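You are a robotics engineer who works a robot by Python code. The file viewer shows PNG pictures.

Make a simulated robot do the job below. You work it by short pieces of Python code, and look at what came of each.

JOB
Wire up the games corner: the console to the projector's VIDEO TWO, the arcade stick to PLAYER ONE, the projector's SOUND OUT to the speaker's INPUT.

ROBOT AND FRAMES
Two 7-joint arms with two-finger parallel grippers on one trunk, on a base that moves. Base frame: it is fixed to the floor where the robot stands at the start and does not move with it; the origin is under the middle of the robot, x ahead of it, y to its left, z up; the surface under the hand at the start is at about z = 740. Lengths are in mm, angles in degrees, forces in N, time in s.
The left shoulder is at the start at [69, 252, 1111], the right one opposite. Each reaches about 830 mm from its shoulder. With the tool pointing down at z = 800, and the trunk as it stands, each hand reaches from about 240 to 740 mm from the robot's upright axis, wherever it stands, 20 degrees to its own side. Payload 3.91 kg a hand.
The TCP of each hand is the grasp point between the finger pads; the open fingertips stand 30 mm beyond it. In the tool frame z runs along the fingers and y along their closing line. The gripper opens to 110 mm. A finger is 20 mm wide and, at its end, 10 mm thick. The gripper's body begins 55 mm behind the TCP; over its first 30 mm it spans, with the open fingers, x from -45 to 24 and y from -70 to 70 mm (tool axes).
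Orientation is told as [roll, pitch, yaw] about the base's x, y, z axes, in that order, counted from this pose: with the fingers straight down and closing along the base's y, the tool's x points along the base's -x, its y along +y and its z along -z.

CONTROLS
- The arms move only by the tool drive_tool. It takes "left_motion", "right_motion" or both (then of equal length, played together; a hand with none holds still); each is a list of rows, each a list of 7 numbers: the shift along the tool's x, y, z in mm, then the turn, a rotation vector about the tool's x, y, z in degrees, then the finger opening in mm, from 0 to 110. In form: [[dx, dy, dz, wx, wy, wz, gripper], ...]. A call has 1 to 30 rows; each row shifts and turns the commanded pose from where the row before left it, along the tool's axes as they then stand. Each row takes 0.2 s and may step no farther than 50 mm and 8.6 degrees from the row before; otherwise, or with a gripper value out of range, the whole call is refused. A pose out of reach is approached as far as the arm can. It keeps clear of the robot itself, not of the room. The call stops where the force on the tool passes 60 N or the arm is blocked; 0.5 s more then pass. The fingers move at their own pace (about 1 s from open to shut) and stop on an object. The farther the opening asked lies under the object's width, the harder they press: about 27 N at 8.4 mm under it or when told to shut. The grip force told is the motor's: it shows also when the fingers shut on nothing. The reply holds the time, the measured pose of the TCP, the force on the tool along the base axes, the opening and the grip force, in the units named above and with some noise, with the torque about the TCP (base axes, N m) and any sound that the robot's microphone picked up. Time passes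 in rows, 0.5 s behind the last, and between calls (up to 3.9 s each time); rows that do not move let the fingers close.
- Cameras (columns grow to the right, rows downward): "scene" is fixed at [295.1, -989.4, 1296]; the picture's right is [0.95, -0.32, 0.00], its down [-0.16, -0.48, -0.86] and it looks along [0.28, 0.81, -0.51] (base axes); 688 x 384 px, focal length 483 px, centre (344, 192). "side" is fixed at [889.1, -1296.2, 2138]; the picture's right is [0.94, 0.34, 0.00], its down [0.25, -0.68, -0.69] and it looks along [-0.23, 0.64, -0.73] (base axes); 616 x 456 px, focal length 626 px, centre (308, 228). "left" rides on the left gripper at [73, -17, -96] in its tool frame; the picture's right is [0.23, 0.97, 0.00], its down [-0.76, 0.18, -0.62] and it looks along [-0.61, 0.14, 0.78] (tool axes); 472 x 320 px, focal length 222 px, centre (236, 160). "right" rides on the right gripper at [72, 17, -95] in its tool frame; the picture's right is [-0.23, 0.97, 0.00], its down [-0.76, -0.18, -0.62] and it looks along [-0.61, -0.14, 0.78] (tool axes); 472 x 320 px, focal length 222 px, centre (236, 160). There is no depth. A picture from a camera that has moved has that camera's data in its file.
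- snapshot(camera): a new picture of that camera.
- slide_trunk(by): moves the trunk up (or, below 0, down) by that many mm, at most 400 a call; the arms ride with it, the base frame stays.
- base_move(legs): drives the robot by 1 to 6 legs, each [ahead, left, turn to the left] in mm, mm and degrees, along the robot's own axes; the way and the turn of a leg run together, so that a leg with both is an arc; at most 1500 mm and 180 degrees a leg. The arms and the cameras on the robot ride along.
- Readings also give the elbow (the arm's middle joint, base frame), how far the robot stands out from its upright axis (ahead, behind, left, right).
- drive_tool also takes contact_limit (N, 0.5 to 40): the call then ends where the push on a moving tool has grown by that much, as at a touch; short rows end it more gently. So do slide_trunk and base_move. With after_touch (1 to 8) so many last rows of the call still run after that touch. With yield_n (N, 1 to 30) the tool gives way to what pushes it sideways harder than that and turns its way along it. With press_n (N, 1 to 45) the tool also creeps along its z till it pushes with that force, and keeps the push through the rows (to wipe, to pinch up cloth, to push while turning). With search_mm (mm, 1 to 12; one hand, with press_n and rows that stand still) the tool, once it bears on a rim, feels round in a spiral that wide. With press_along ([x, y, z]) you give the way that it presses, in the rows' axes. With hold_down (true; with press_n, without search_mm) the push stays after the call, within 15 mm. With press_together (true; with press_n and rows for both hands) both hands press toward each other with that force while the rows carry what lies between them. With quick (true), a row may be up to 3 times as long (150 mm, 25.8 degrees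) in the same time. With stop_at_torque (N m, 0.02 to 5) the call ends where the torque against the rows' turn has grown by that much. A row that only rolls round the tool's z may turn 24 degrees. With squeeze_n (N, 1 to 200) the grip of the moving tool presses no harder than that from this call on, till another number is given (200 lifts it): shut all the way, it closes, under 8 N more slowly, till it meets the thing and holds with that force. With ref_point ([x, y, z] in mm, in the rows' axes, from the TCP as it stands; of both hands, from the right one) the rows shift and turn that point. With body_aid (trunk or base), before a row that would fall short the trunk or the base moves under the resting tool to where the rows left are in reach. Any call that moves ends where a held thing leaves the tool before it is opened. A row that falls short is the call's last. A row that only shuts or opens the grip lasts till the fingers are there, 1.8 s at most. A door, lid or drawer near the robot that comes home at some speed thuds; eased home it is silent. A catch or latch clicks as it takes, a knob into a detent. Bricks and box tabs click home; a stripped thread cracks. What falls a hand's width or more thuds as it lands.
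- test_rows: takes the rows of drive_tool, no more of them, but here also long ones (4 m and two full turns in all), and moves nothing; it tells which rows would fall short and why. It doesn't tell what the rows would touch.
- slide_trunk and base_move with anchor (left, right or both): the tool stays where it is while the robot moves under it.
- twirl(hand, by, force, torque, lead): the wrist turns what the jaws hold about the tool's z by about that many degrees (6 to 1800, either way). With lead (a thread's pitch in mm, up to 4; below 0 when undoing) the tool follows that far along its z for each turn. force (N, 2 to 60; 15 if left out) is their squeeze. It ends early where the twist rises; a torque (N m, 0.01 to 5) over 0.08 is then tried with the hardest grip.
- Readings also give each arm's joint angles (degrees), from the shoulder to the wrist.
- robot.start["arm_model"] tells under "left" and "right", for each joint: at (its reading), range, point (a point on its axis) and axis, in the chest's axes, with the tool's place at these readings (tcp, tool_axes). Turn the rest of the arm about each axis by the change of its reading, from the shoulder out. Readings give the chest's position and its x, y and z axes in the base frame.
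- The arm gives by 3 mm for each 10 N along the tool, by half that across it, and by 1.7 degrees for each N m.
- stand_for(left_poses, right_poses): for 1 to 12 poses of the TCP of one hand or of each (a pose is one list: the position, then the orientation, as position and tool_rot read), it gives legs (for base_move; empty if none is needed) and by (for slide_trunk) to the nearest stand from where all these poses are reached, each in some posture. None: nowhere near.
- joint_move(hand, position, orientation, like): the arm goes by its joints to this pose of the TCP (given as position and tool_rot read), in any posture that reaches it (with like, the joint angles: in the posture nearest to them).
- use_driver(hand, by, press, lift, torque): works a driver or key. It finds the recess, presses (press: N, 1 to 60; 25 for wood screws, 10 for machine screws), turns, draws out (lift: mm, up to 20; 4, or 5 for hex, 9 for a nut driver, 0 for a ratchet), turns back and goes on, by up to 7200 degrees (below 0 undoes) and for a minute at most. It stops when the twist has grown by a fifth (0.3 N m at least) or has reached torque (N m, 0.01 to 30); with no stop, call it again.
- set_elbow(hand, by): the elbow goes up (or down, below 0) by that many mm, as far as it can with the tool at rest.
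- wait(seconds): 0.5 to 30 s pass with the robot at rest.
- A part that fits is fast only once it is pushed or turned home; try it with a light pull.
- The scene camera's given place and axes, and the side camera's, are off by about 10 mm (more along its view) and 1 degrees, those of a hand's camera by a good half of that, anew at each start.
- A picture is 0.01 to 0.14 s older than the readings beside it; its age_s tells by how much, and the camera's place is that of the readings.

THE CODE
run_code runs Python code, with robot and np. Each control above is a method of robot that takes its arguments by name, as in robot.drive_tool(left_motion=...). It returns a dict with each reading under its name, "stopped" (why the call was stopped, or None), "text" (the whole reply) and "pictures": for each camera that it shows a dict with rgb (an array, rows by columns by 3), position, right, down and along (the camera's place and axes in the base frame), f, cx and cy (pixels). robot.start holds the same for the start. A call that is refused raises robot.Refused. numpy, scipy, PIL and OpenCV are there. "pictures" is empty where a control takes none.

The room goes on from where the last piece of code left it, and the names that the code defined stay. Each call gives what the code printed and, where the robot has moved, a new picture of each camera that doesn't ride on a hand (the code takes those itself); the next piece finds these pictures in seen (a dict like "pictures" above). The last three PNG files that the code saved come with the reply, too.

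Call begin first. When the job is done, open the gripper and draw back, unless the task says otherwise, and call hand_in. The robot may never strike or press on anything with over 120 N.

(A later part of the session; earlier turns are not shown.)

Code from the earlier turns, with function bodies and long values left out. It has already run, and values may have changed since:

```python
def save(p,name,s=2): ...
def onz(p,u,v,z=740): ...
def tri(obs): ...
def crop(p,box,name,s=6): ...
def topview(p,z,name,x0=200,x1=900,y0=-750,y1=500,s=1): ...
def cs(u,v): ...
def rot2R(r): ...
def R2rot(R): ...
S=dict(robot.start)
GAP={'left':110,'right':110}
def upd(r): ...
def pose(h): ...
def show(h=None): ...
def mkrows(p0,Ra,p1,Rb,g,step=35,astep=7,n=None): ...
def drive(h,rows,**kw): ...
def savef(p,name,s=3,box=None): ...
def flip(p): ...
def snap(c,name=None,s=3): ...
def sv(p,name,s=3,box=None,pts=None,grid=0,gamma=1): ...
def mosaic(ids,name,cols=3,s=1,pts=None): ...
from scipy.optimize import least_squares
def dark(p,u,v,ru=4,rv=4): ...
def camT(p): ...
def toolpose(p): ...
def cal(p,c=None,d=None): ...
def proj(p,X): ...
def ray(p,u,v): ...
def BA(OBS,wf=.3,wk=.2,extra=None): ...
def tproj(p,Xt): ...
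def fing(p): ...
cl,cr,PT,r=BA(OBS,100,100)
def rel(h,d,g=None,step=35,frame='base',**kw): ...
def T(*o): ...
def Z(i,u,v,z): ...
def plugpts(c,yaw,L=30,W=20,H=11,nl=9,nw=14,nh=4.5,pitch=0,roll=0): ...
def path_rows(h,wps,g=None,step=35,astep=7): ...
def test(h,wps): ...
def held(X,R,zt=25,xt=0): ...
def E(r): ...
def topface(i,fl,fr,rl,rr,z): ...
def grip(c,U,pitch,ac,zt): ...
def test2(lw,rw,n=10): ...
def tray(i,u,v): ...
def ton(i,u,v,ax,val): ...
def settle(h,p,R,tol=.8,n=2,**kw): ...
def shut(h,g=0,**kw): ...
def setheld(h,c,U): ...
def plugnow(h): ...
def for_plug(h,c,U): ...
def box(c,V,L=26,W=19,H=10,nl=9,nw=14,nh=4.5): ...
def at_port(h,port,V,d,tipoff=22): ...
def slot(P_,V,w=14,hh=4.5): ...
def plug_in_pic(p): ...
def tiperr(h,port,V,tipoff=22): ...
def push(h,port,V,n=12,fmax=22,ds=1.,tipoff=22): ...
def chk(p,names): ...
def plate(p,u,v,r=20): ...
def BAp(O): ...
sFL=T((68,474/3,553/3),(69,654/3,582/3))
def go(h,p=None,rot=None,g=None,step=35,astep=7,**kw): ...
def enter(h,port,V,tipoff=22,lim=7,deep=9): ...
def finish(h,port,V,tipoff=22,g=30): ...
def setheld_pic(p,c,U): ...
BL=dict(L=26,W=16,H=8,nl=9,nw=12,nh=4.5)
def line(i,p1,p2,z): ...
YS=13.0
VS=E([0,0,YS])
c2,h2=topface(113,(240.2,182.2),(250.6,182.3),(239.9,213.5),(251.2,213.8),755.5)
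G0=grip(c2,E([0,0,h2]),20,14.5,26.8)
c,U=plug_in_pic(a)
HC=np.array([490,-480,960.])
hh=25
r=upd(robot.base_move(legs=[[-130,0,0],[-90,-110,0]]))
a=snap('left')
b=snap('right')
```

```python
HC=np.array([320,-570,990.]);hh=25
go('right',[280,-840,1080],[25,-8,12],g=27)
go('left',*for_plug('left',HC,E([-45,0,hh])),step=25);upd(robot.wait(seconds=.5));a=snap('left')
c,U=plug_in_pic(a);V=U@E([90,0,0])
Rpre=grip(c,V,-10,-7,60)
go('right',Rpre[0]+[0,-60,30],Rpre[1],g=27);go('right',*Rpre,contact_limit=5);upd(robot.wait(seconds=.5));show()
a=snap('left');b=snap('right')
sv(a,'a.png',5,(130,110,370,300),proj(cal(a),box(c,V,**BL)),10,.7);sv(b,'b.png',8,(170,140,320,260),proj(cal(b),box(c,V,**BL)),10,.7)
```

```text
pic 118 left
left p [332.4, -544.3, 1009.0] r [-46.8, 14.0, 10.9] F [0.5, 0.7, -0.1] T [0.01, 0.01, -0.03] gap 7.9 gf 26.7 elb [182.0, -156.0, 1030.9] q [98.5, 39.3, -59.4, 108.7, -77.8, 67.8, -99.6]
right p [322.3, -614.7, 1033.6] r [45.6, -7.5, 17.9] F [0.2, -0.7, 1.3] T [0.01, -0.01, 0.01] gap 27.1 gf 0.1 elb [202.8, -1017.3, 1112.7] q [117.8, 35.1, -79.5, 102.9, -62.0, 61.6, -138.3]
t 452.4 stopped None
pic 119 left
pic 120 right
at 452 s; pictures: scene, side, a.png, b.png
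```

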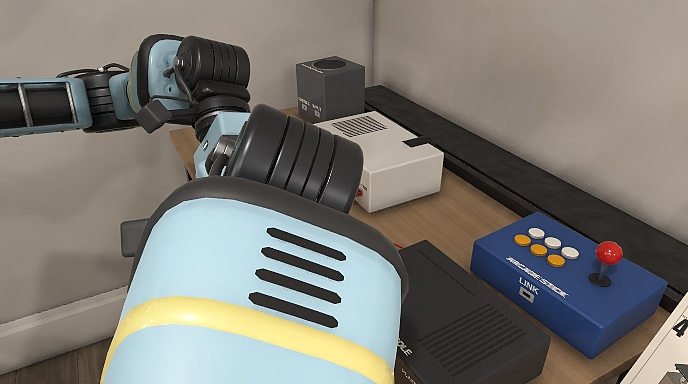

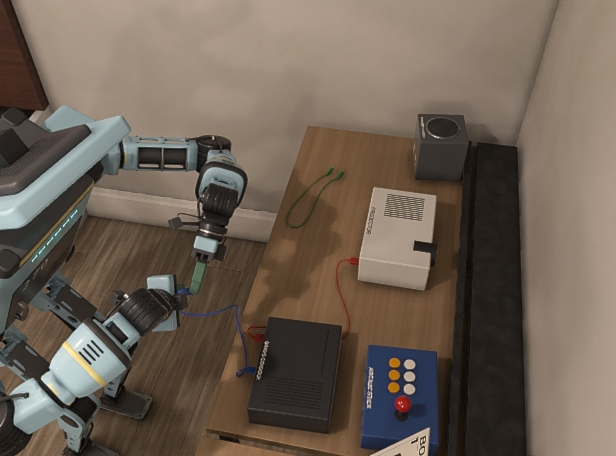

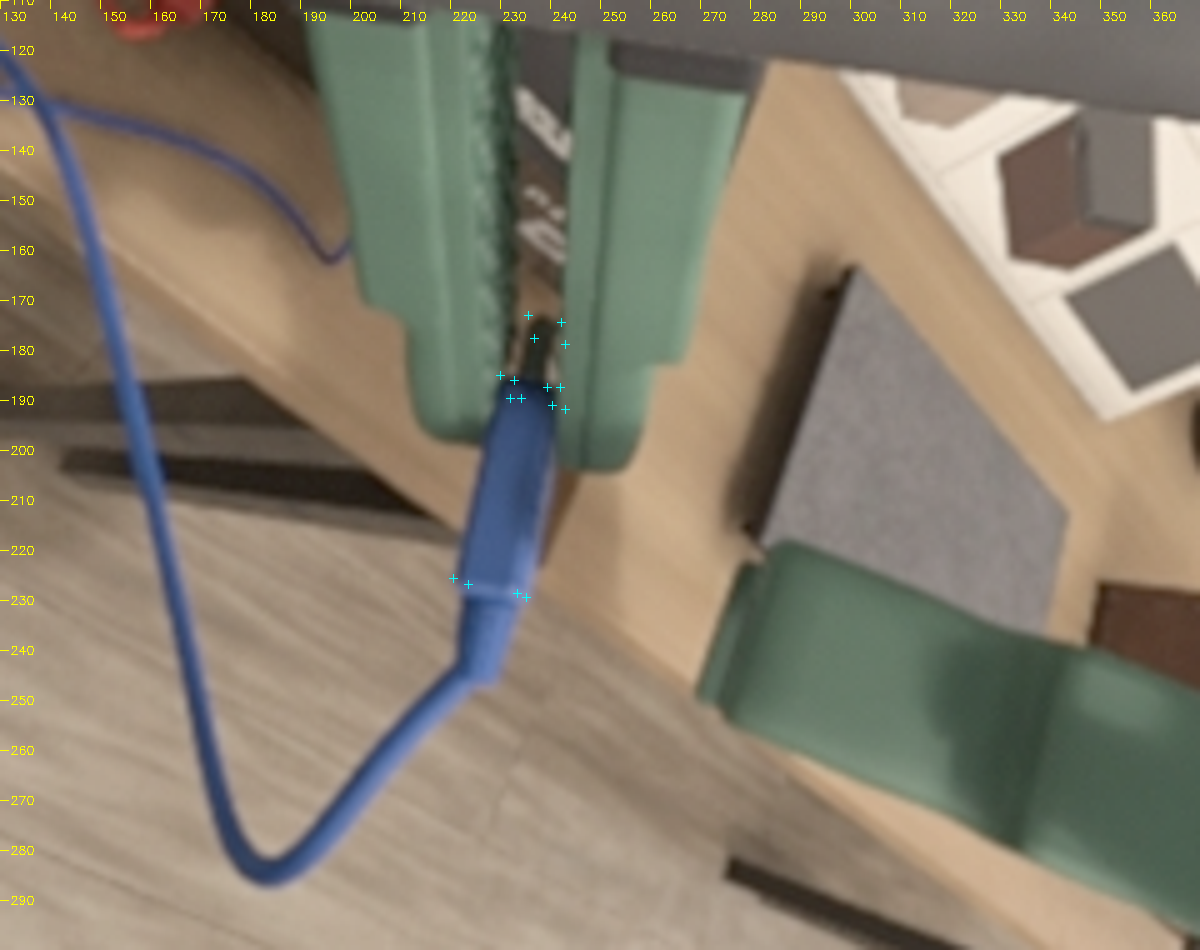

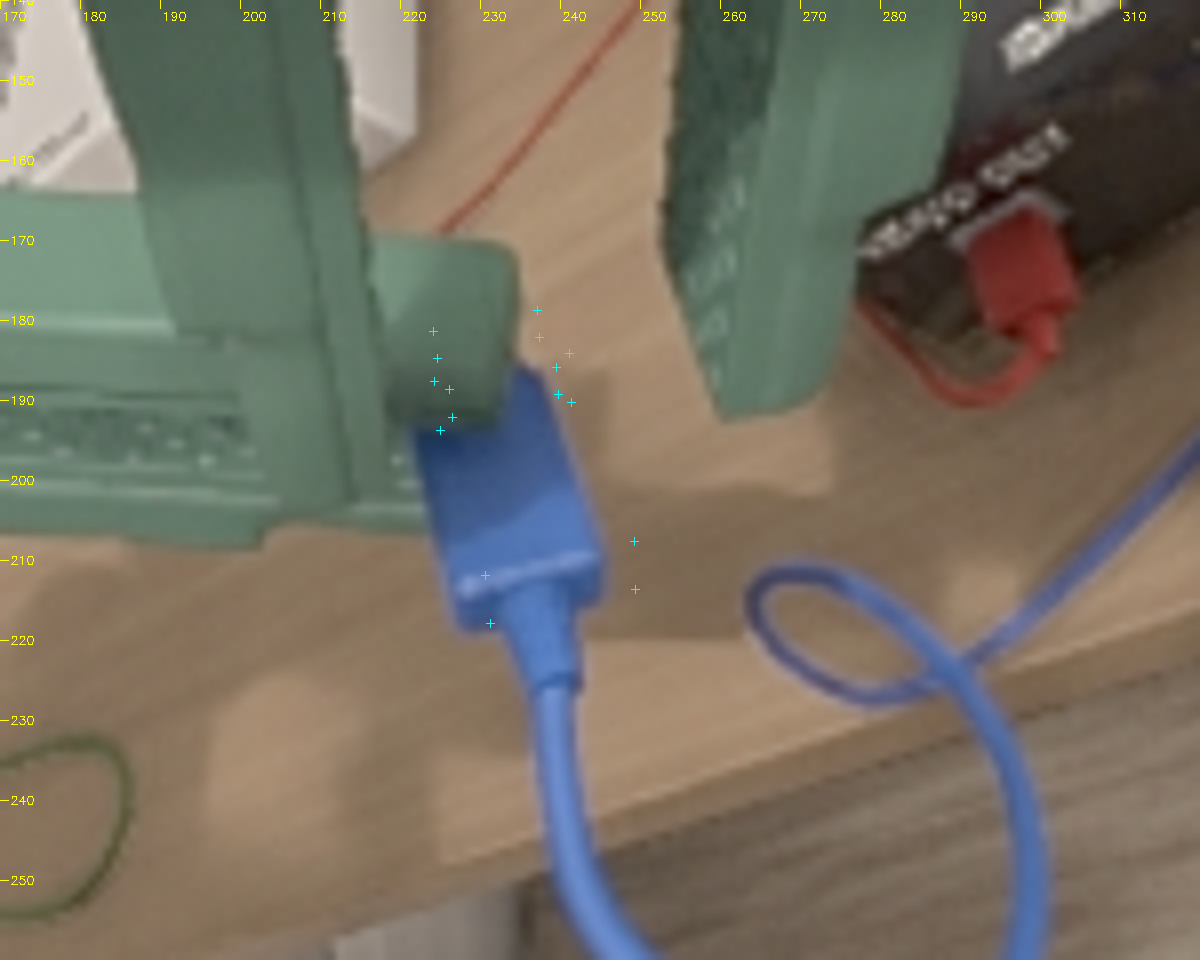

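```python
def fitc(p,c,V,pts,dims,w=(1,1,1)):
    q=cal(p);B=np.array([k for k,_ in pts])*np.array([dims['L'],dims['W'],dims['H']])/2;uv=np.array([u for _,u in pts])
    s=least_squares(lambda d:np.r_[(proj(q,c+(B+d)@V.T)-uv).ravel()/.5,d/3*np.array(w)],np.zeros(3));print('fit',s.x,'res',np.abs(s.fun[:-3]).max()*.5);return c+V@s.x
c=fitc(b,c,V,[((-1,1,1),(226.2,213.2)),((-1,-1,1),(245.5,208.8)),((-1,1,-1),(227.3,219.3)),((1,-1,1),(237.5,185.5))],BL)
Rc=grip(c,V,-10,-7,23.5)
go('right',*Rc,step=5,contact_limit=4);upd(robot.wait(seconds=.5));b=snap('right');a=snap('left');print(Rc[0],pose('right')[0])
q=cal(b);print('in tool',q['tR'].T@(c-q['tp']))
sv(b,'b.png',9,(180,120,300,220),proj(cal(b),box(c,V,**BL)[:8]),10,.7);sv(a,'a.png',6,(150,130,350,280),None,10,.7)
```

```text
fit [-0.35  3.35 -0.11] res 0.33646914983742704
pic 121 right
pic 122 left
[ 314.83 -587.85 1009.82] [ 313.6 -590.1 1009.7]
in tool [-8.55  0.84 25.88]
at 455 s; pictures: scene, side, b.png, a.png
```

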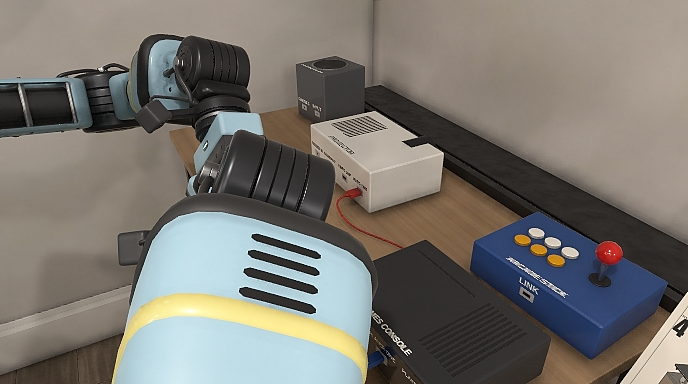

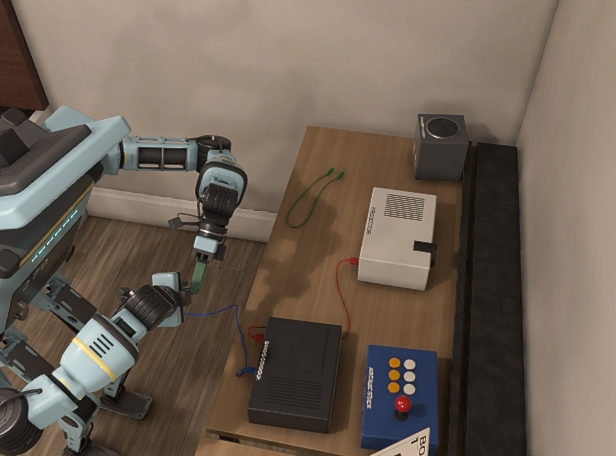

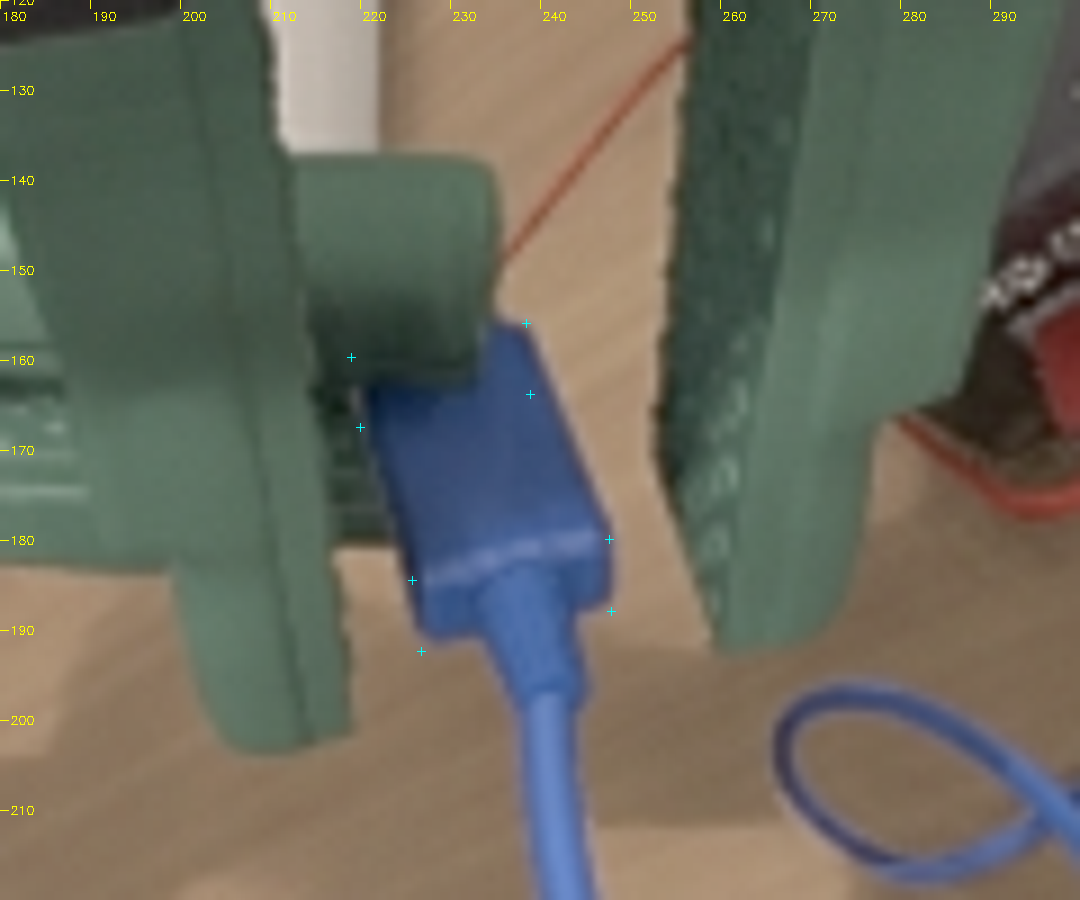

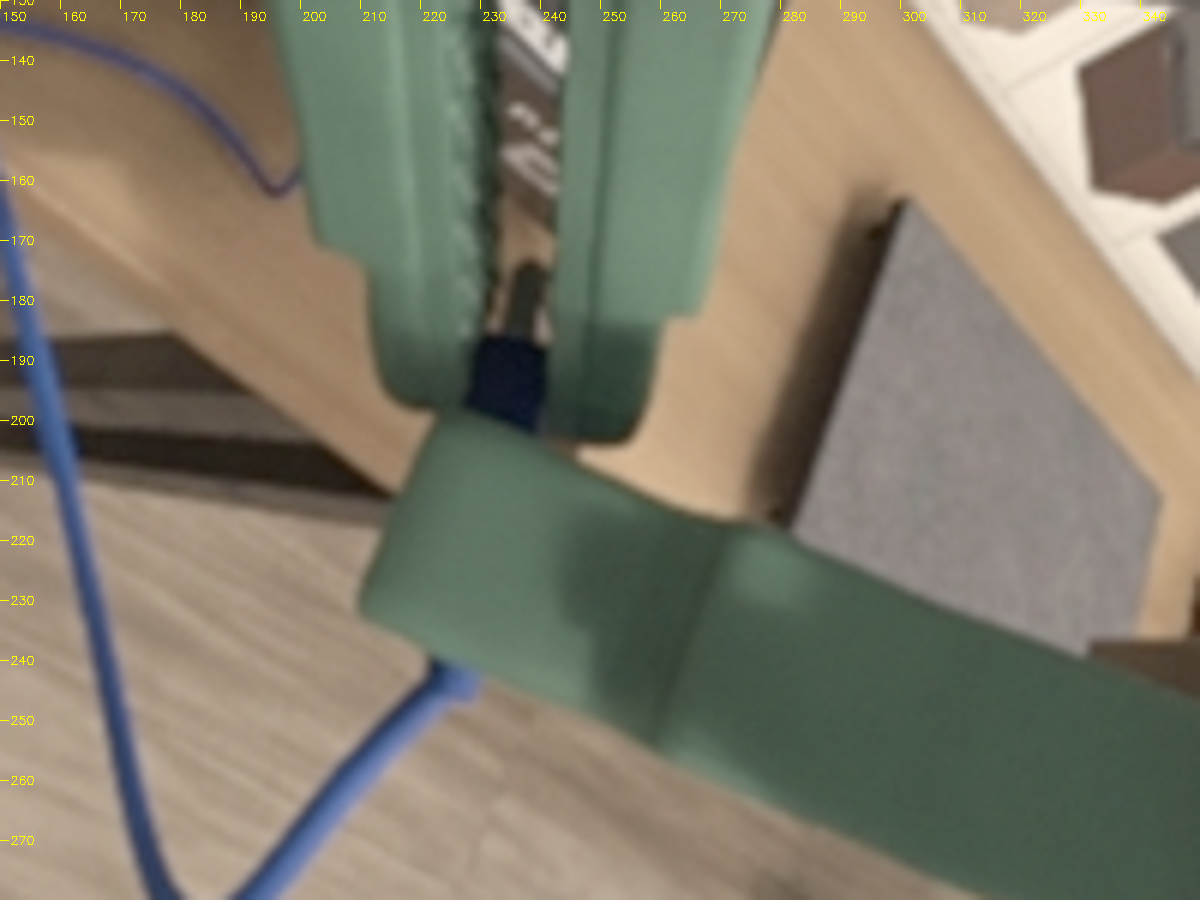

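```python
setheld_pic(b,c,V)
shut('right');upd(robot.wait(seconds=.5));show()
shut('left',20);rel('left',[0,0,-40],frame='tool',step=8,contact_limit=5);upd(robot.wait(seconds=.5))
a=snap('left');b=snap('right');c,V=plug_in_pic(b)
sv(a,'a.png',9,(180,170,300,270),proj(cal(a),box(c,V,**BL)),10,.7);sv(b,'b.png',9,(180,120,300,220),proj(cal(b),box(c,V,**BL)),10,.7)
```

```text
held [-8.55  0.   25.88]
right gap 15.1 gf 27.2
left p [332.5, -544.4, 1008.8] r [-46.8, 13.9, 10.9] F [0.9, -1.7, -1.4] T [0.01, 0.01, 0.04] gap 7.9 gf 27.1 elb [182.0, -156.0, 1030.9] q [98.5, 39.3, -59.5, 108.8, -77.9, 67.7, -99.5]
right p [313.6, -589.9, 1010.0] r [45.2, -7.1, 17.9] F [0.0, 0.4, 0.3] T [-0.02, 0.0, -0.01] gap 15.0 gf 27.3 elb [211.0, -1003.9, 1100.7] q [116.2, 31.9, -81.5, 103.6, -65.9, 58.3, -135.4]
t 456.0 stopped None
left gap 19.9 gf 0.1
pic 123 left
pic 124 right
at 459 s; pictures: scene, side, a.png, b.png
```

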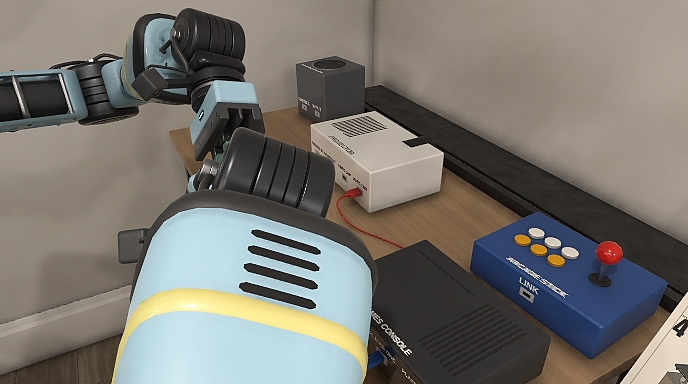

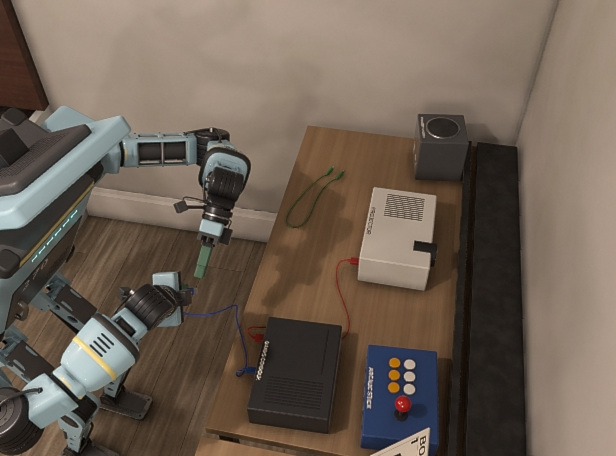

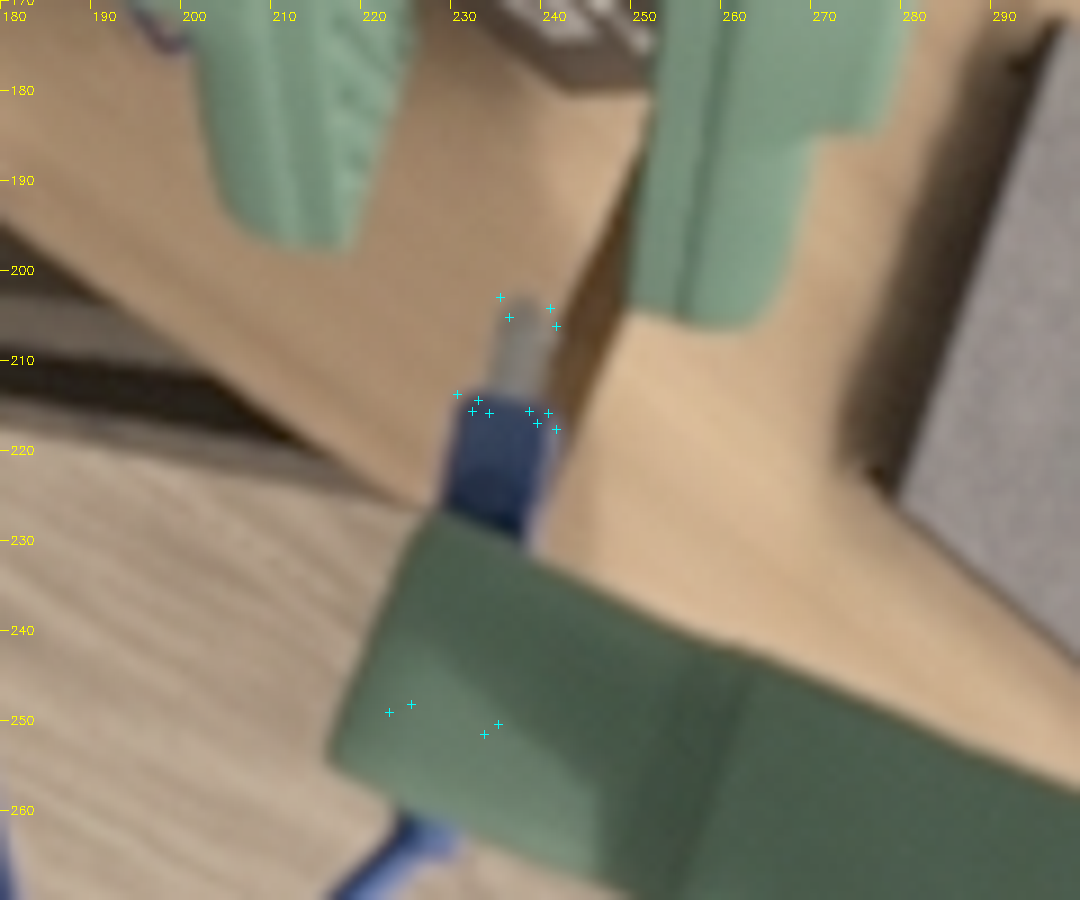

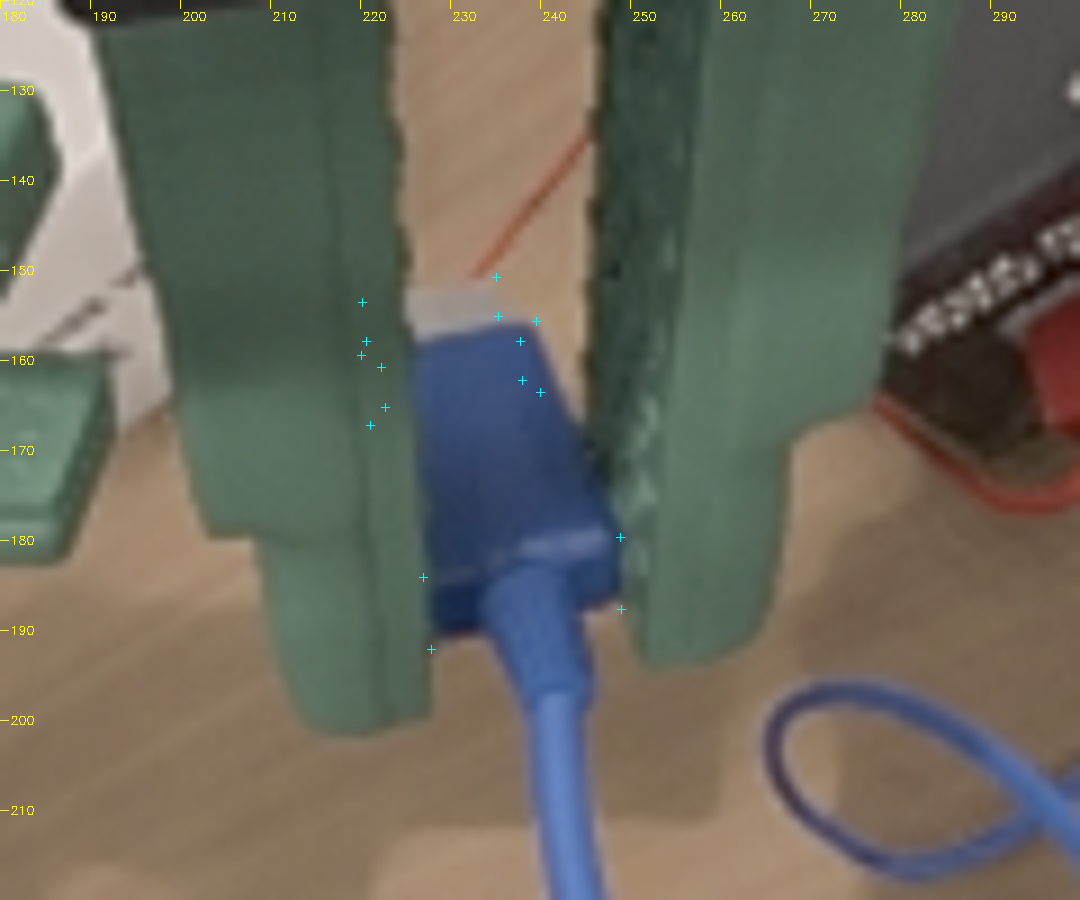

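```python
go('left',[300,-370,1030],[-15,0,10],g=40);go('left',[290,-330,1030],[0,-10,10])
go('right',*for_plug('right',[360,-670,1100],VS),step=25)
r=upd(robot.base_move(legs=[[140,20,0]]));print(S['robot x, y, heading'],r['stopped']);s1=snap('side');show('right')
r=upd(robot.base_move(legs=[[145,20,0]]));print(S['robot x, y, heading'],r['stopped']);show()
a=snap('right');sv(a,'a.png',3,gamma=.7);sv(s1,'b.png',4,(150,220,450,456))
```

```text
[-6.5, -575.2, -0.6] None
pic 125 side
right p [497.7, -652.4, 1118.2] r [0.4, -10.1, 13.2] F [1.0, -0.3, -1.7] T [0.0, 0.08, 0.0] gap 15.0 gf 27.1 elb [340.0, -939.5, 1254.8] q [146.7, 24.5, -91.3, 95.4, -72.6, 91.8, -122.1]
t 465.6 stopped None
[139.5, -559.8, -0.5] None
left p [579.0, -291.9, 1030.5] r [-0.2, -9.8, 10.2] F [-0.3, -0.3, 0.0] T [-0.01, 0.0, -0.01] gap 39.8 gf 0.1 elb [409.3, -40.8, 1118.1] q [118.5, 58.2, -68.2, 123.7, -88.0, 105.3, -105.0]
right p [635.9, -634.2, 1122.1] r [0.4, -10.5, 13.2] F [0.5, -0.2, 0.0] T [0.0, -0.01, -0.02] gap 15.0 gf 27.3 elb [485.7, -922.9, 1254.6] q [146.7, 24.5, -91.3, 95.5, -72.6, 91.8, -122.0]
t 467.9 stopped None
pic 126 right
at 468 s; pictures: scene, side, a.png, b.png
```

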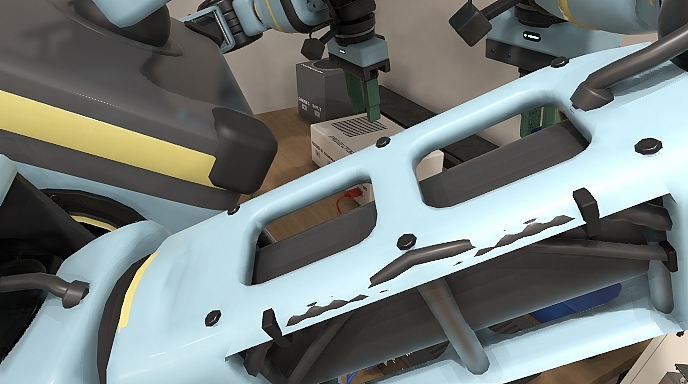

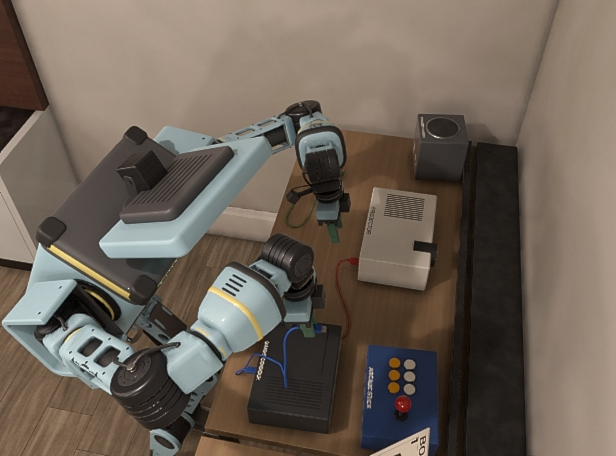

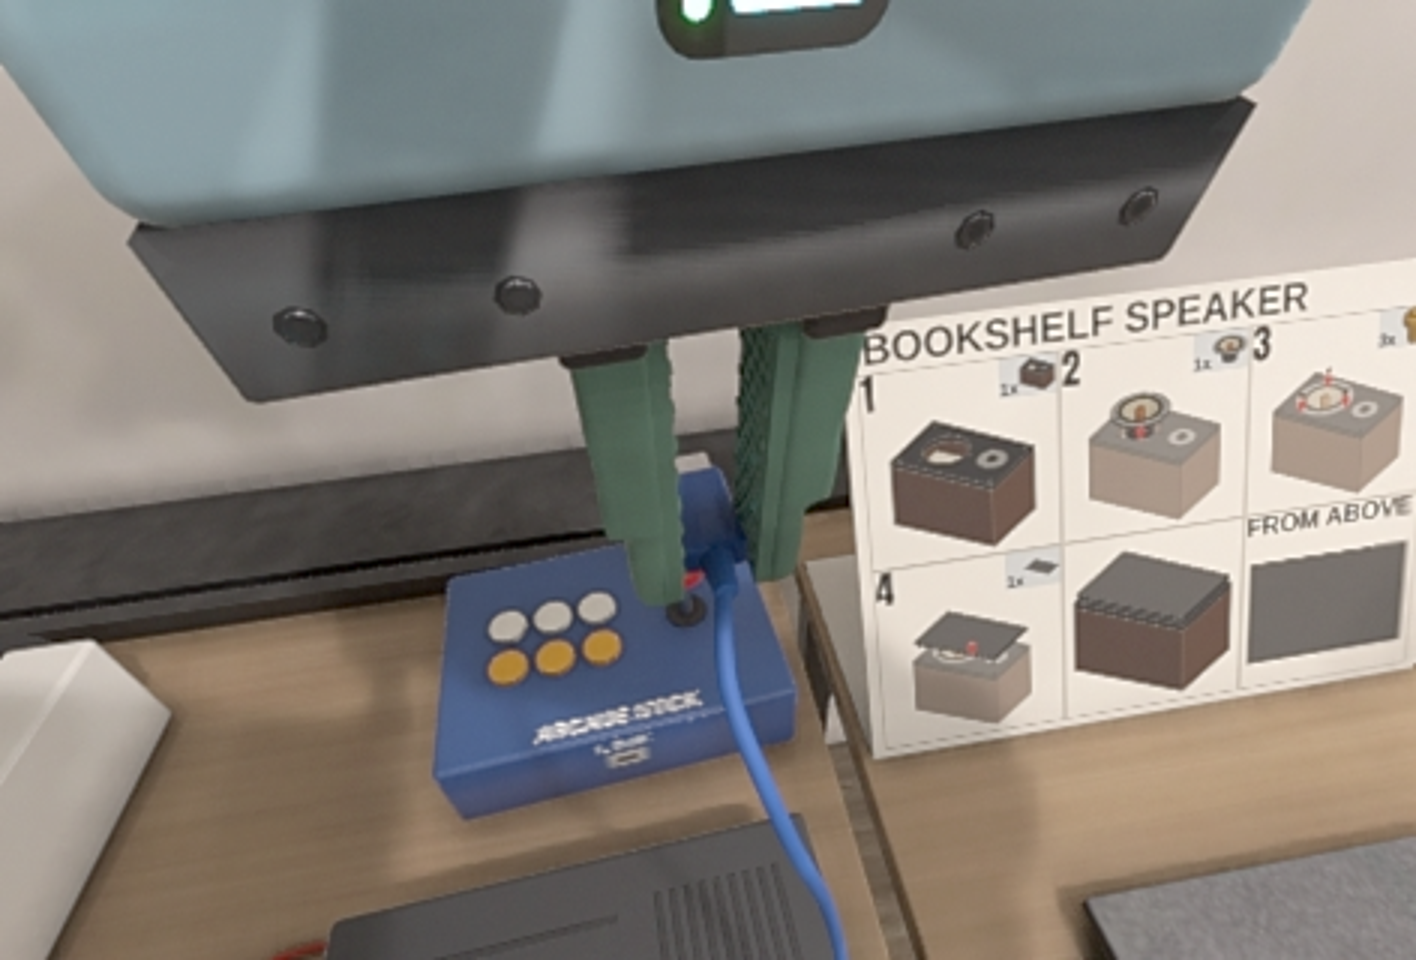

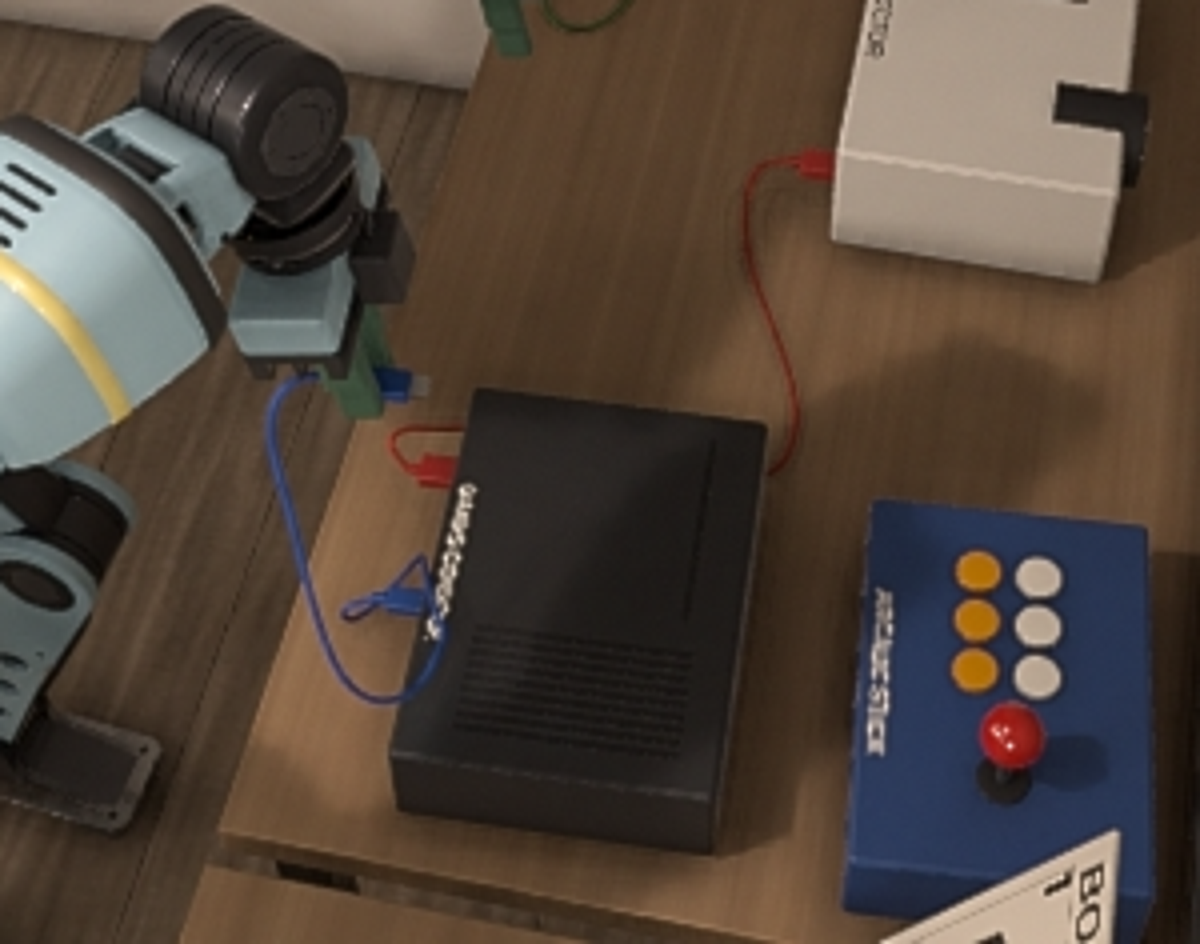

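```python
Pf,Rf=at_port('right',PT['LK'],VS,8,23)
go('right',Pf+[0,0,170],Rf,step=25);go('right',Pf+[0,0,70],Rf,step=15);upd(robot.wait(seconds=.5));a=snap('right');show('right')
settle('right',Pf+[0,0,70],Rf,n=1)
go('right',Pf,Rf,step=4,contact_limit=5);e,p=tiperr('right',PT['LK'],VS,23);show('right')
sv(a,'a.png',3,gamma=.7);sv(p,'b.png',3,gamma=.7)
sv(p,'c.png',9,(180,120,300,220),proj(cal(p),np.vstack([box(*plug_in_pic(p),**BL)[:8],slot(PT['LK'],VS,12)])),10,.55)
```

```text
pic 127 right
right p [708.0, -571.3, 871.7] r [0.1, -10.6, 13.3] F [-0.2, 0.4, 0.0] T [-0.04, -0.03, 0.02] gap 15.0 gf 26.9 elb [539.9, -847.5, 1128.8] q [123.4, 10.8, -105.4, 81.2, -92.5, 70.4, -122.1]
t 473.2 stopped None
pic 128 right
tip err [-9.43  1.72 -2.13] ang [-0.1   0.01 -0.16]
right p [704.8, -569.6, 799.2] r [-0.1, -10.2, 12.8] F [1.1, 0.4, -0.9] T [0.03, -0.02, 0.01] gap 15.0 gf 27.0 elb [538.8, -834.9, 1088.2] q [117.6, 8.8, -109.8, 77.9, -96.6, 64.6, -120.7]
t 478.5 stopped None
at 478 s; pictures: scene, side, a.png, b.png, c.png
```

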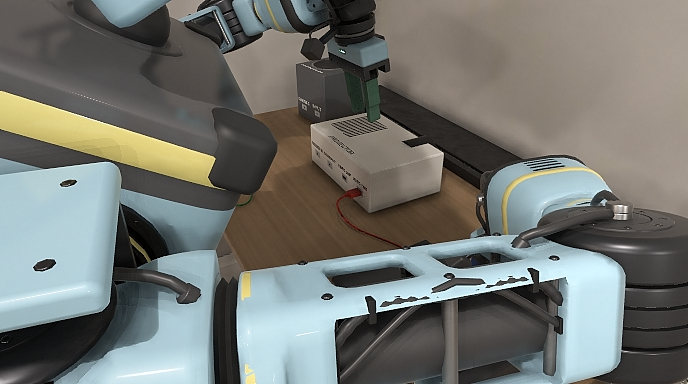

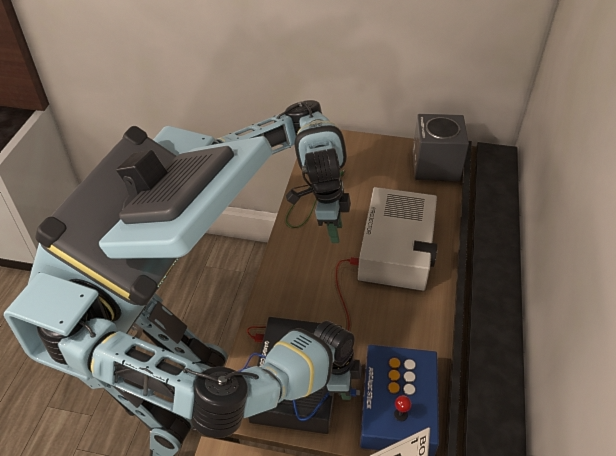

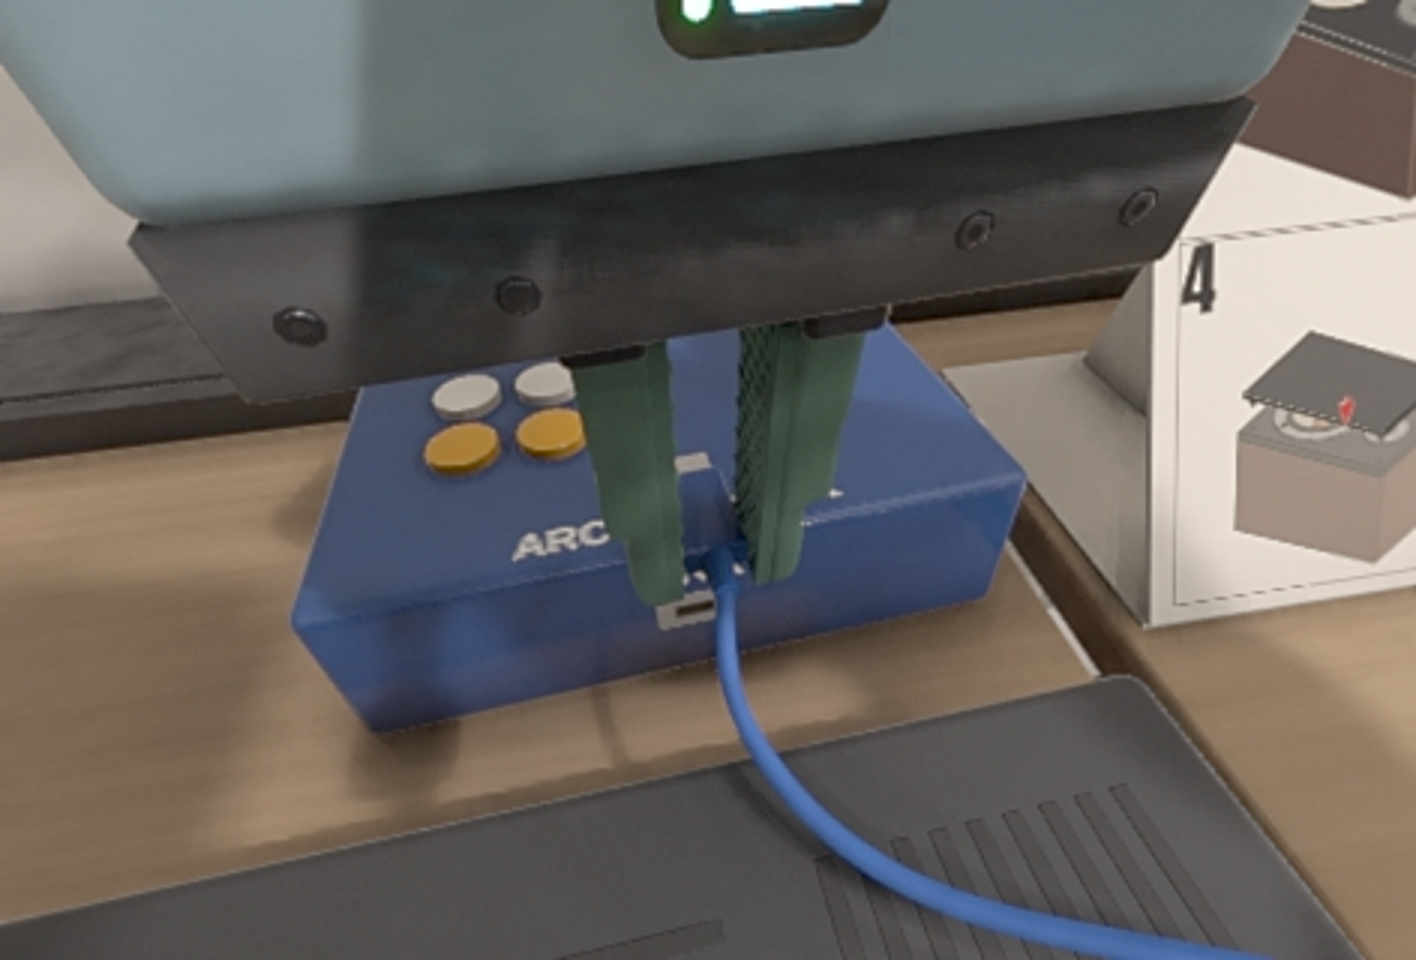

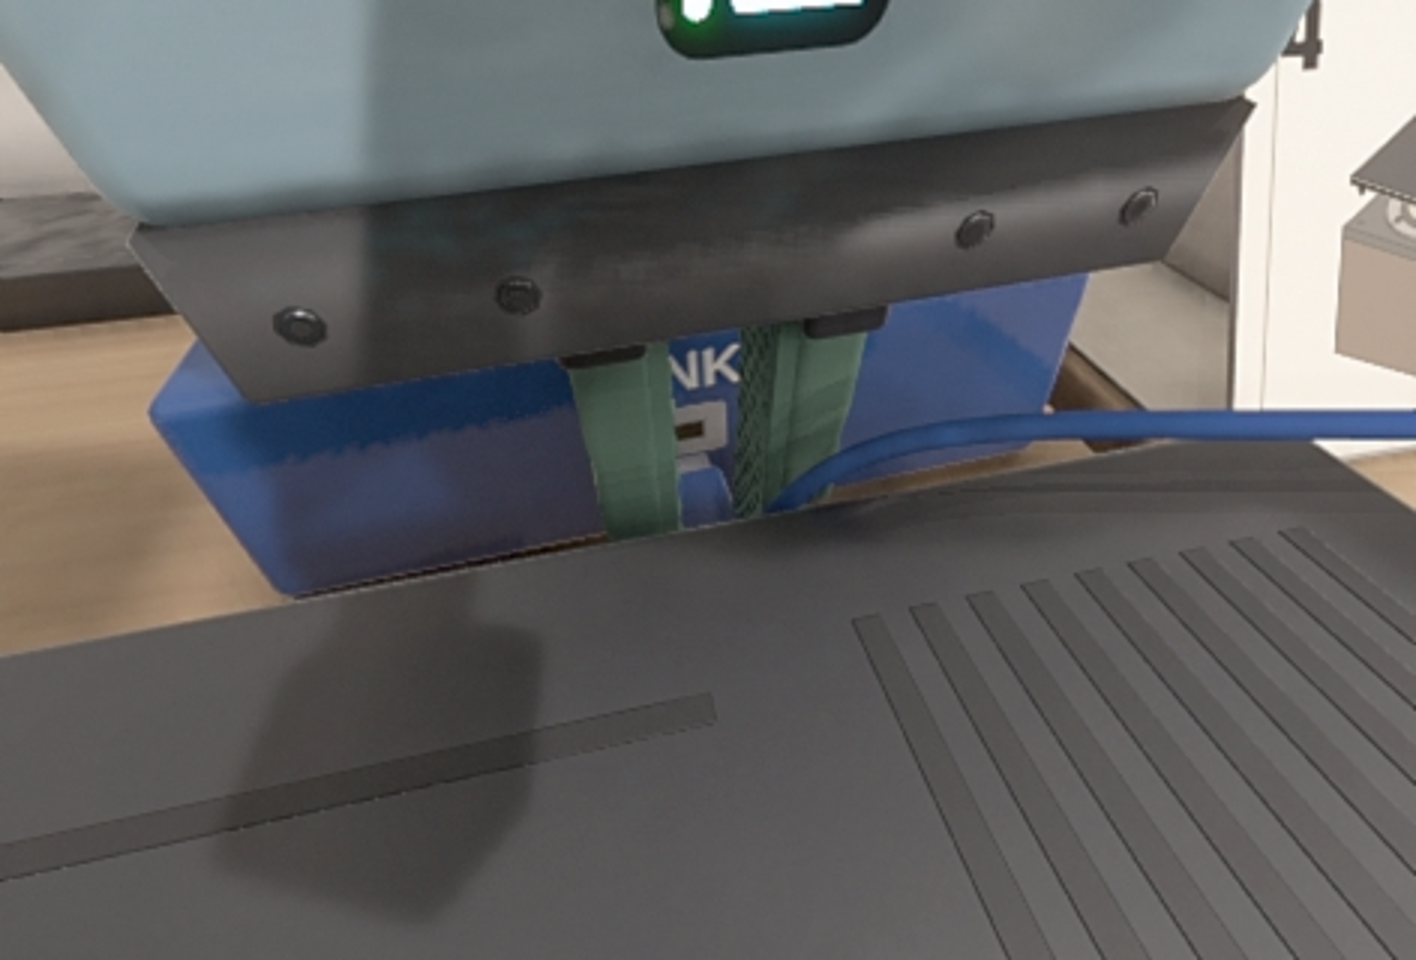

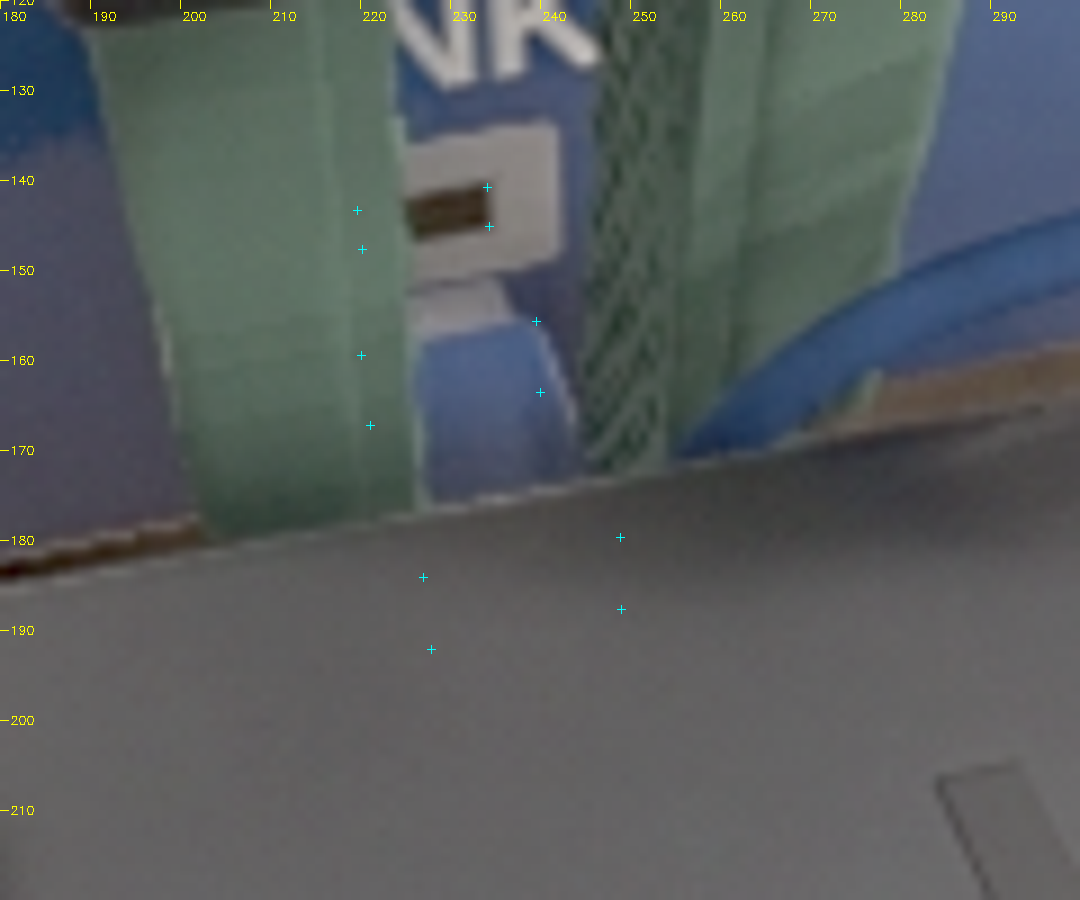

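```python
def push(h,port,V,n=12,fmax=22,ds=1.,tipoff=22,dmax=13):
    sn=False
    for i in range(n):
        p0,Ra=pose(h);d=Ra.T@V[:,0]*ds
        r=drive(h,[[*map(float,d),0,0,0,GAP[h]]]+[[0,0,0,0,0,0,GAP[h]]]*2)
        c,U=plugnow(h);e=V.T@(c+U[:,0]*tipoff-port);F=V.T@np.array(S[h+'_contact_force'])
        snd=[l for l in r['text'].split('\n') if 'heard' in l.lower()];sn=sn or bool(snd)
        print(i,'e',e,'F',F,'T',V.T@np.array(S[h+'_torque']),snd)
        if -F[0]*np.sign(ds)>fmax or r['stopped'] or np.linalg.norm(F[1:])>15 or (ds>0 and e[0]>dmax): break
    return sn
s0=snap('side')
e,p=enter('right',PT['LK'],VS,23)
sv(p,'a.png',9,(180,120,300,220),proj(cal(p),slot(PT['LK'],VS,12)),10,.55)
if e[0]>1.5: push('right',PT['LK'],VS,n=16,fmax=14,tipoff=23)
e,p=tiperr('right',PT['LK'],VS,23)
sv(p,'b.png',3,None,proj(cal(p),[sFL,[727.7,-446,740],[782,-677,740]]),0,.7)
```

```text
pic 129 side
pic 130 right
tip err [-9.43  1.72 -2.13] ang [-0.1   0.01 -0.16]
pic 131 right
tip err [-8.06 -0.99 -0.41] ang [-0.18  0.01 -0.23]
pic 132 right
tip err [-4.23 -0.11  0.17] ang [-0.18  0.04 -0.21]
STOP: stopped in row 16 (right hand): the force on the tool changed by as much as was asked; the commanded pose now lies on the row's line, as far along as the tool got
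[]
pic 133 right
tip err [ 3.84 -0.12 -0.89] ang [ 0.14  0.13 -0.12]
F [ 0.26  0.25 -2.9 ]
0 e [ 3.49  0.17 -0.57] F [-2.96  0.07 -2.4 ] T [0.01 0.16 0.  ] []
1 e [ 3.54  0.15 -0.64] F [-4.77  0.69 -1.9 ] T [-0.02  0.19 -0.02] []
2 e [ 3.72  0.08 -0.6 ] F [-7.74 -1.5  -1.9 ] T [-0.03  0.23 -0.06] []
3 e [5.2  0.1  0.54] F [-10.1    0.28  -1.1 ] T [-0.01  0.29 -0.02] []
4 e [ 4.58 -0.86  0.51] F [-11.95  -0.63  -1.1 ] T [-0.01  0.32 -0.02] []
5 e [ 4.58 -0.86  0.51] F [-11.79  -1.28  -1.  ] T [-0.01  0.33 -0.06] []
6 e [ 7.09 -0.65 -1.16] F [-8.58 -0.28 -0.1 ] T [-0.03  0.19 -0.07] []
7 e [ 8.47 -0.14 -0.12] F [-8.45  0.72 -1.3 ] T [0.02 0.24 0.01] ['heard: snap']
8 e [ 8.8  -0.13 -0.12] F [-8.55 -0.59 -1.1 ] T [-0.01  0.23  0.02] []
9 e [ 9.02 -0.13 -0.02] F [-12.9   -1.64  -0.8 ] T [-0.02  0.28 -0.03] []
10 e [ 9.79  0.24 -1.61] F [-15.36  -1.18  -1.1 ] T [-0.01  0.38 -0.01] []
pic 134 right
tip err [ 9.86  0.63 -0.66] ang [-0.06  1.03 -0.07]
at 494 s; pictures: scene, side, a.png, b.png
```

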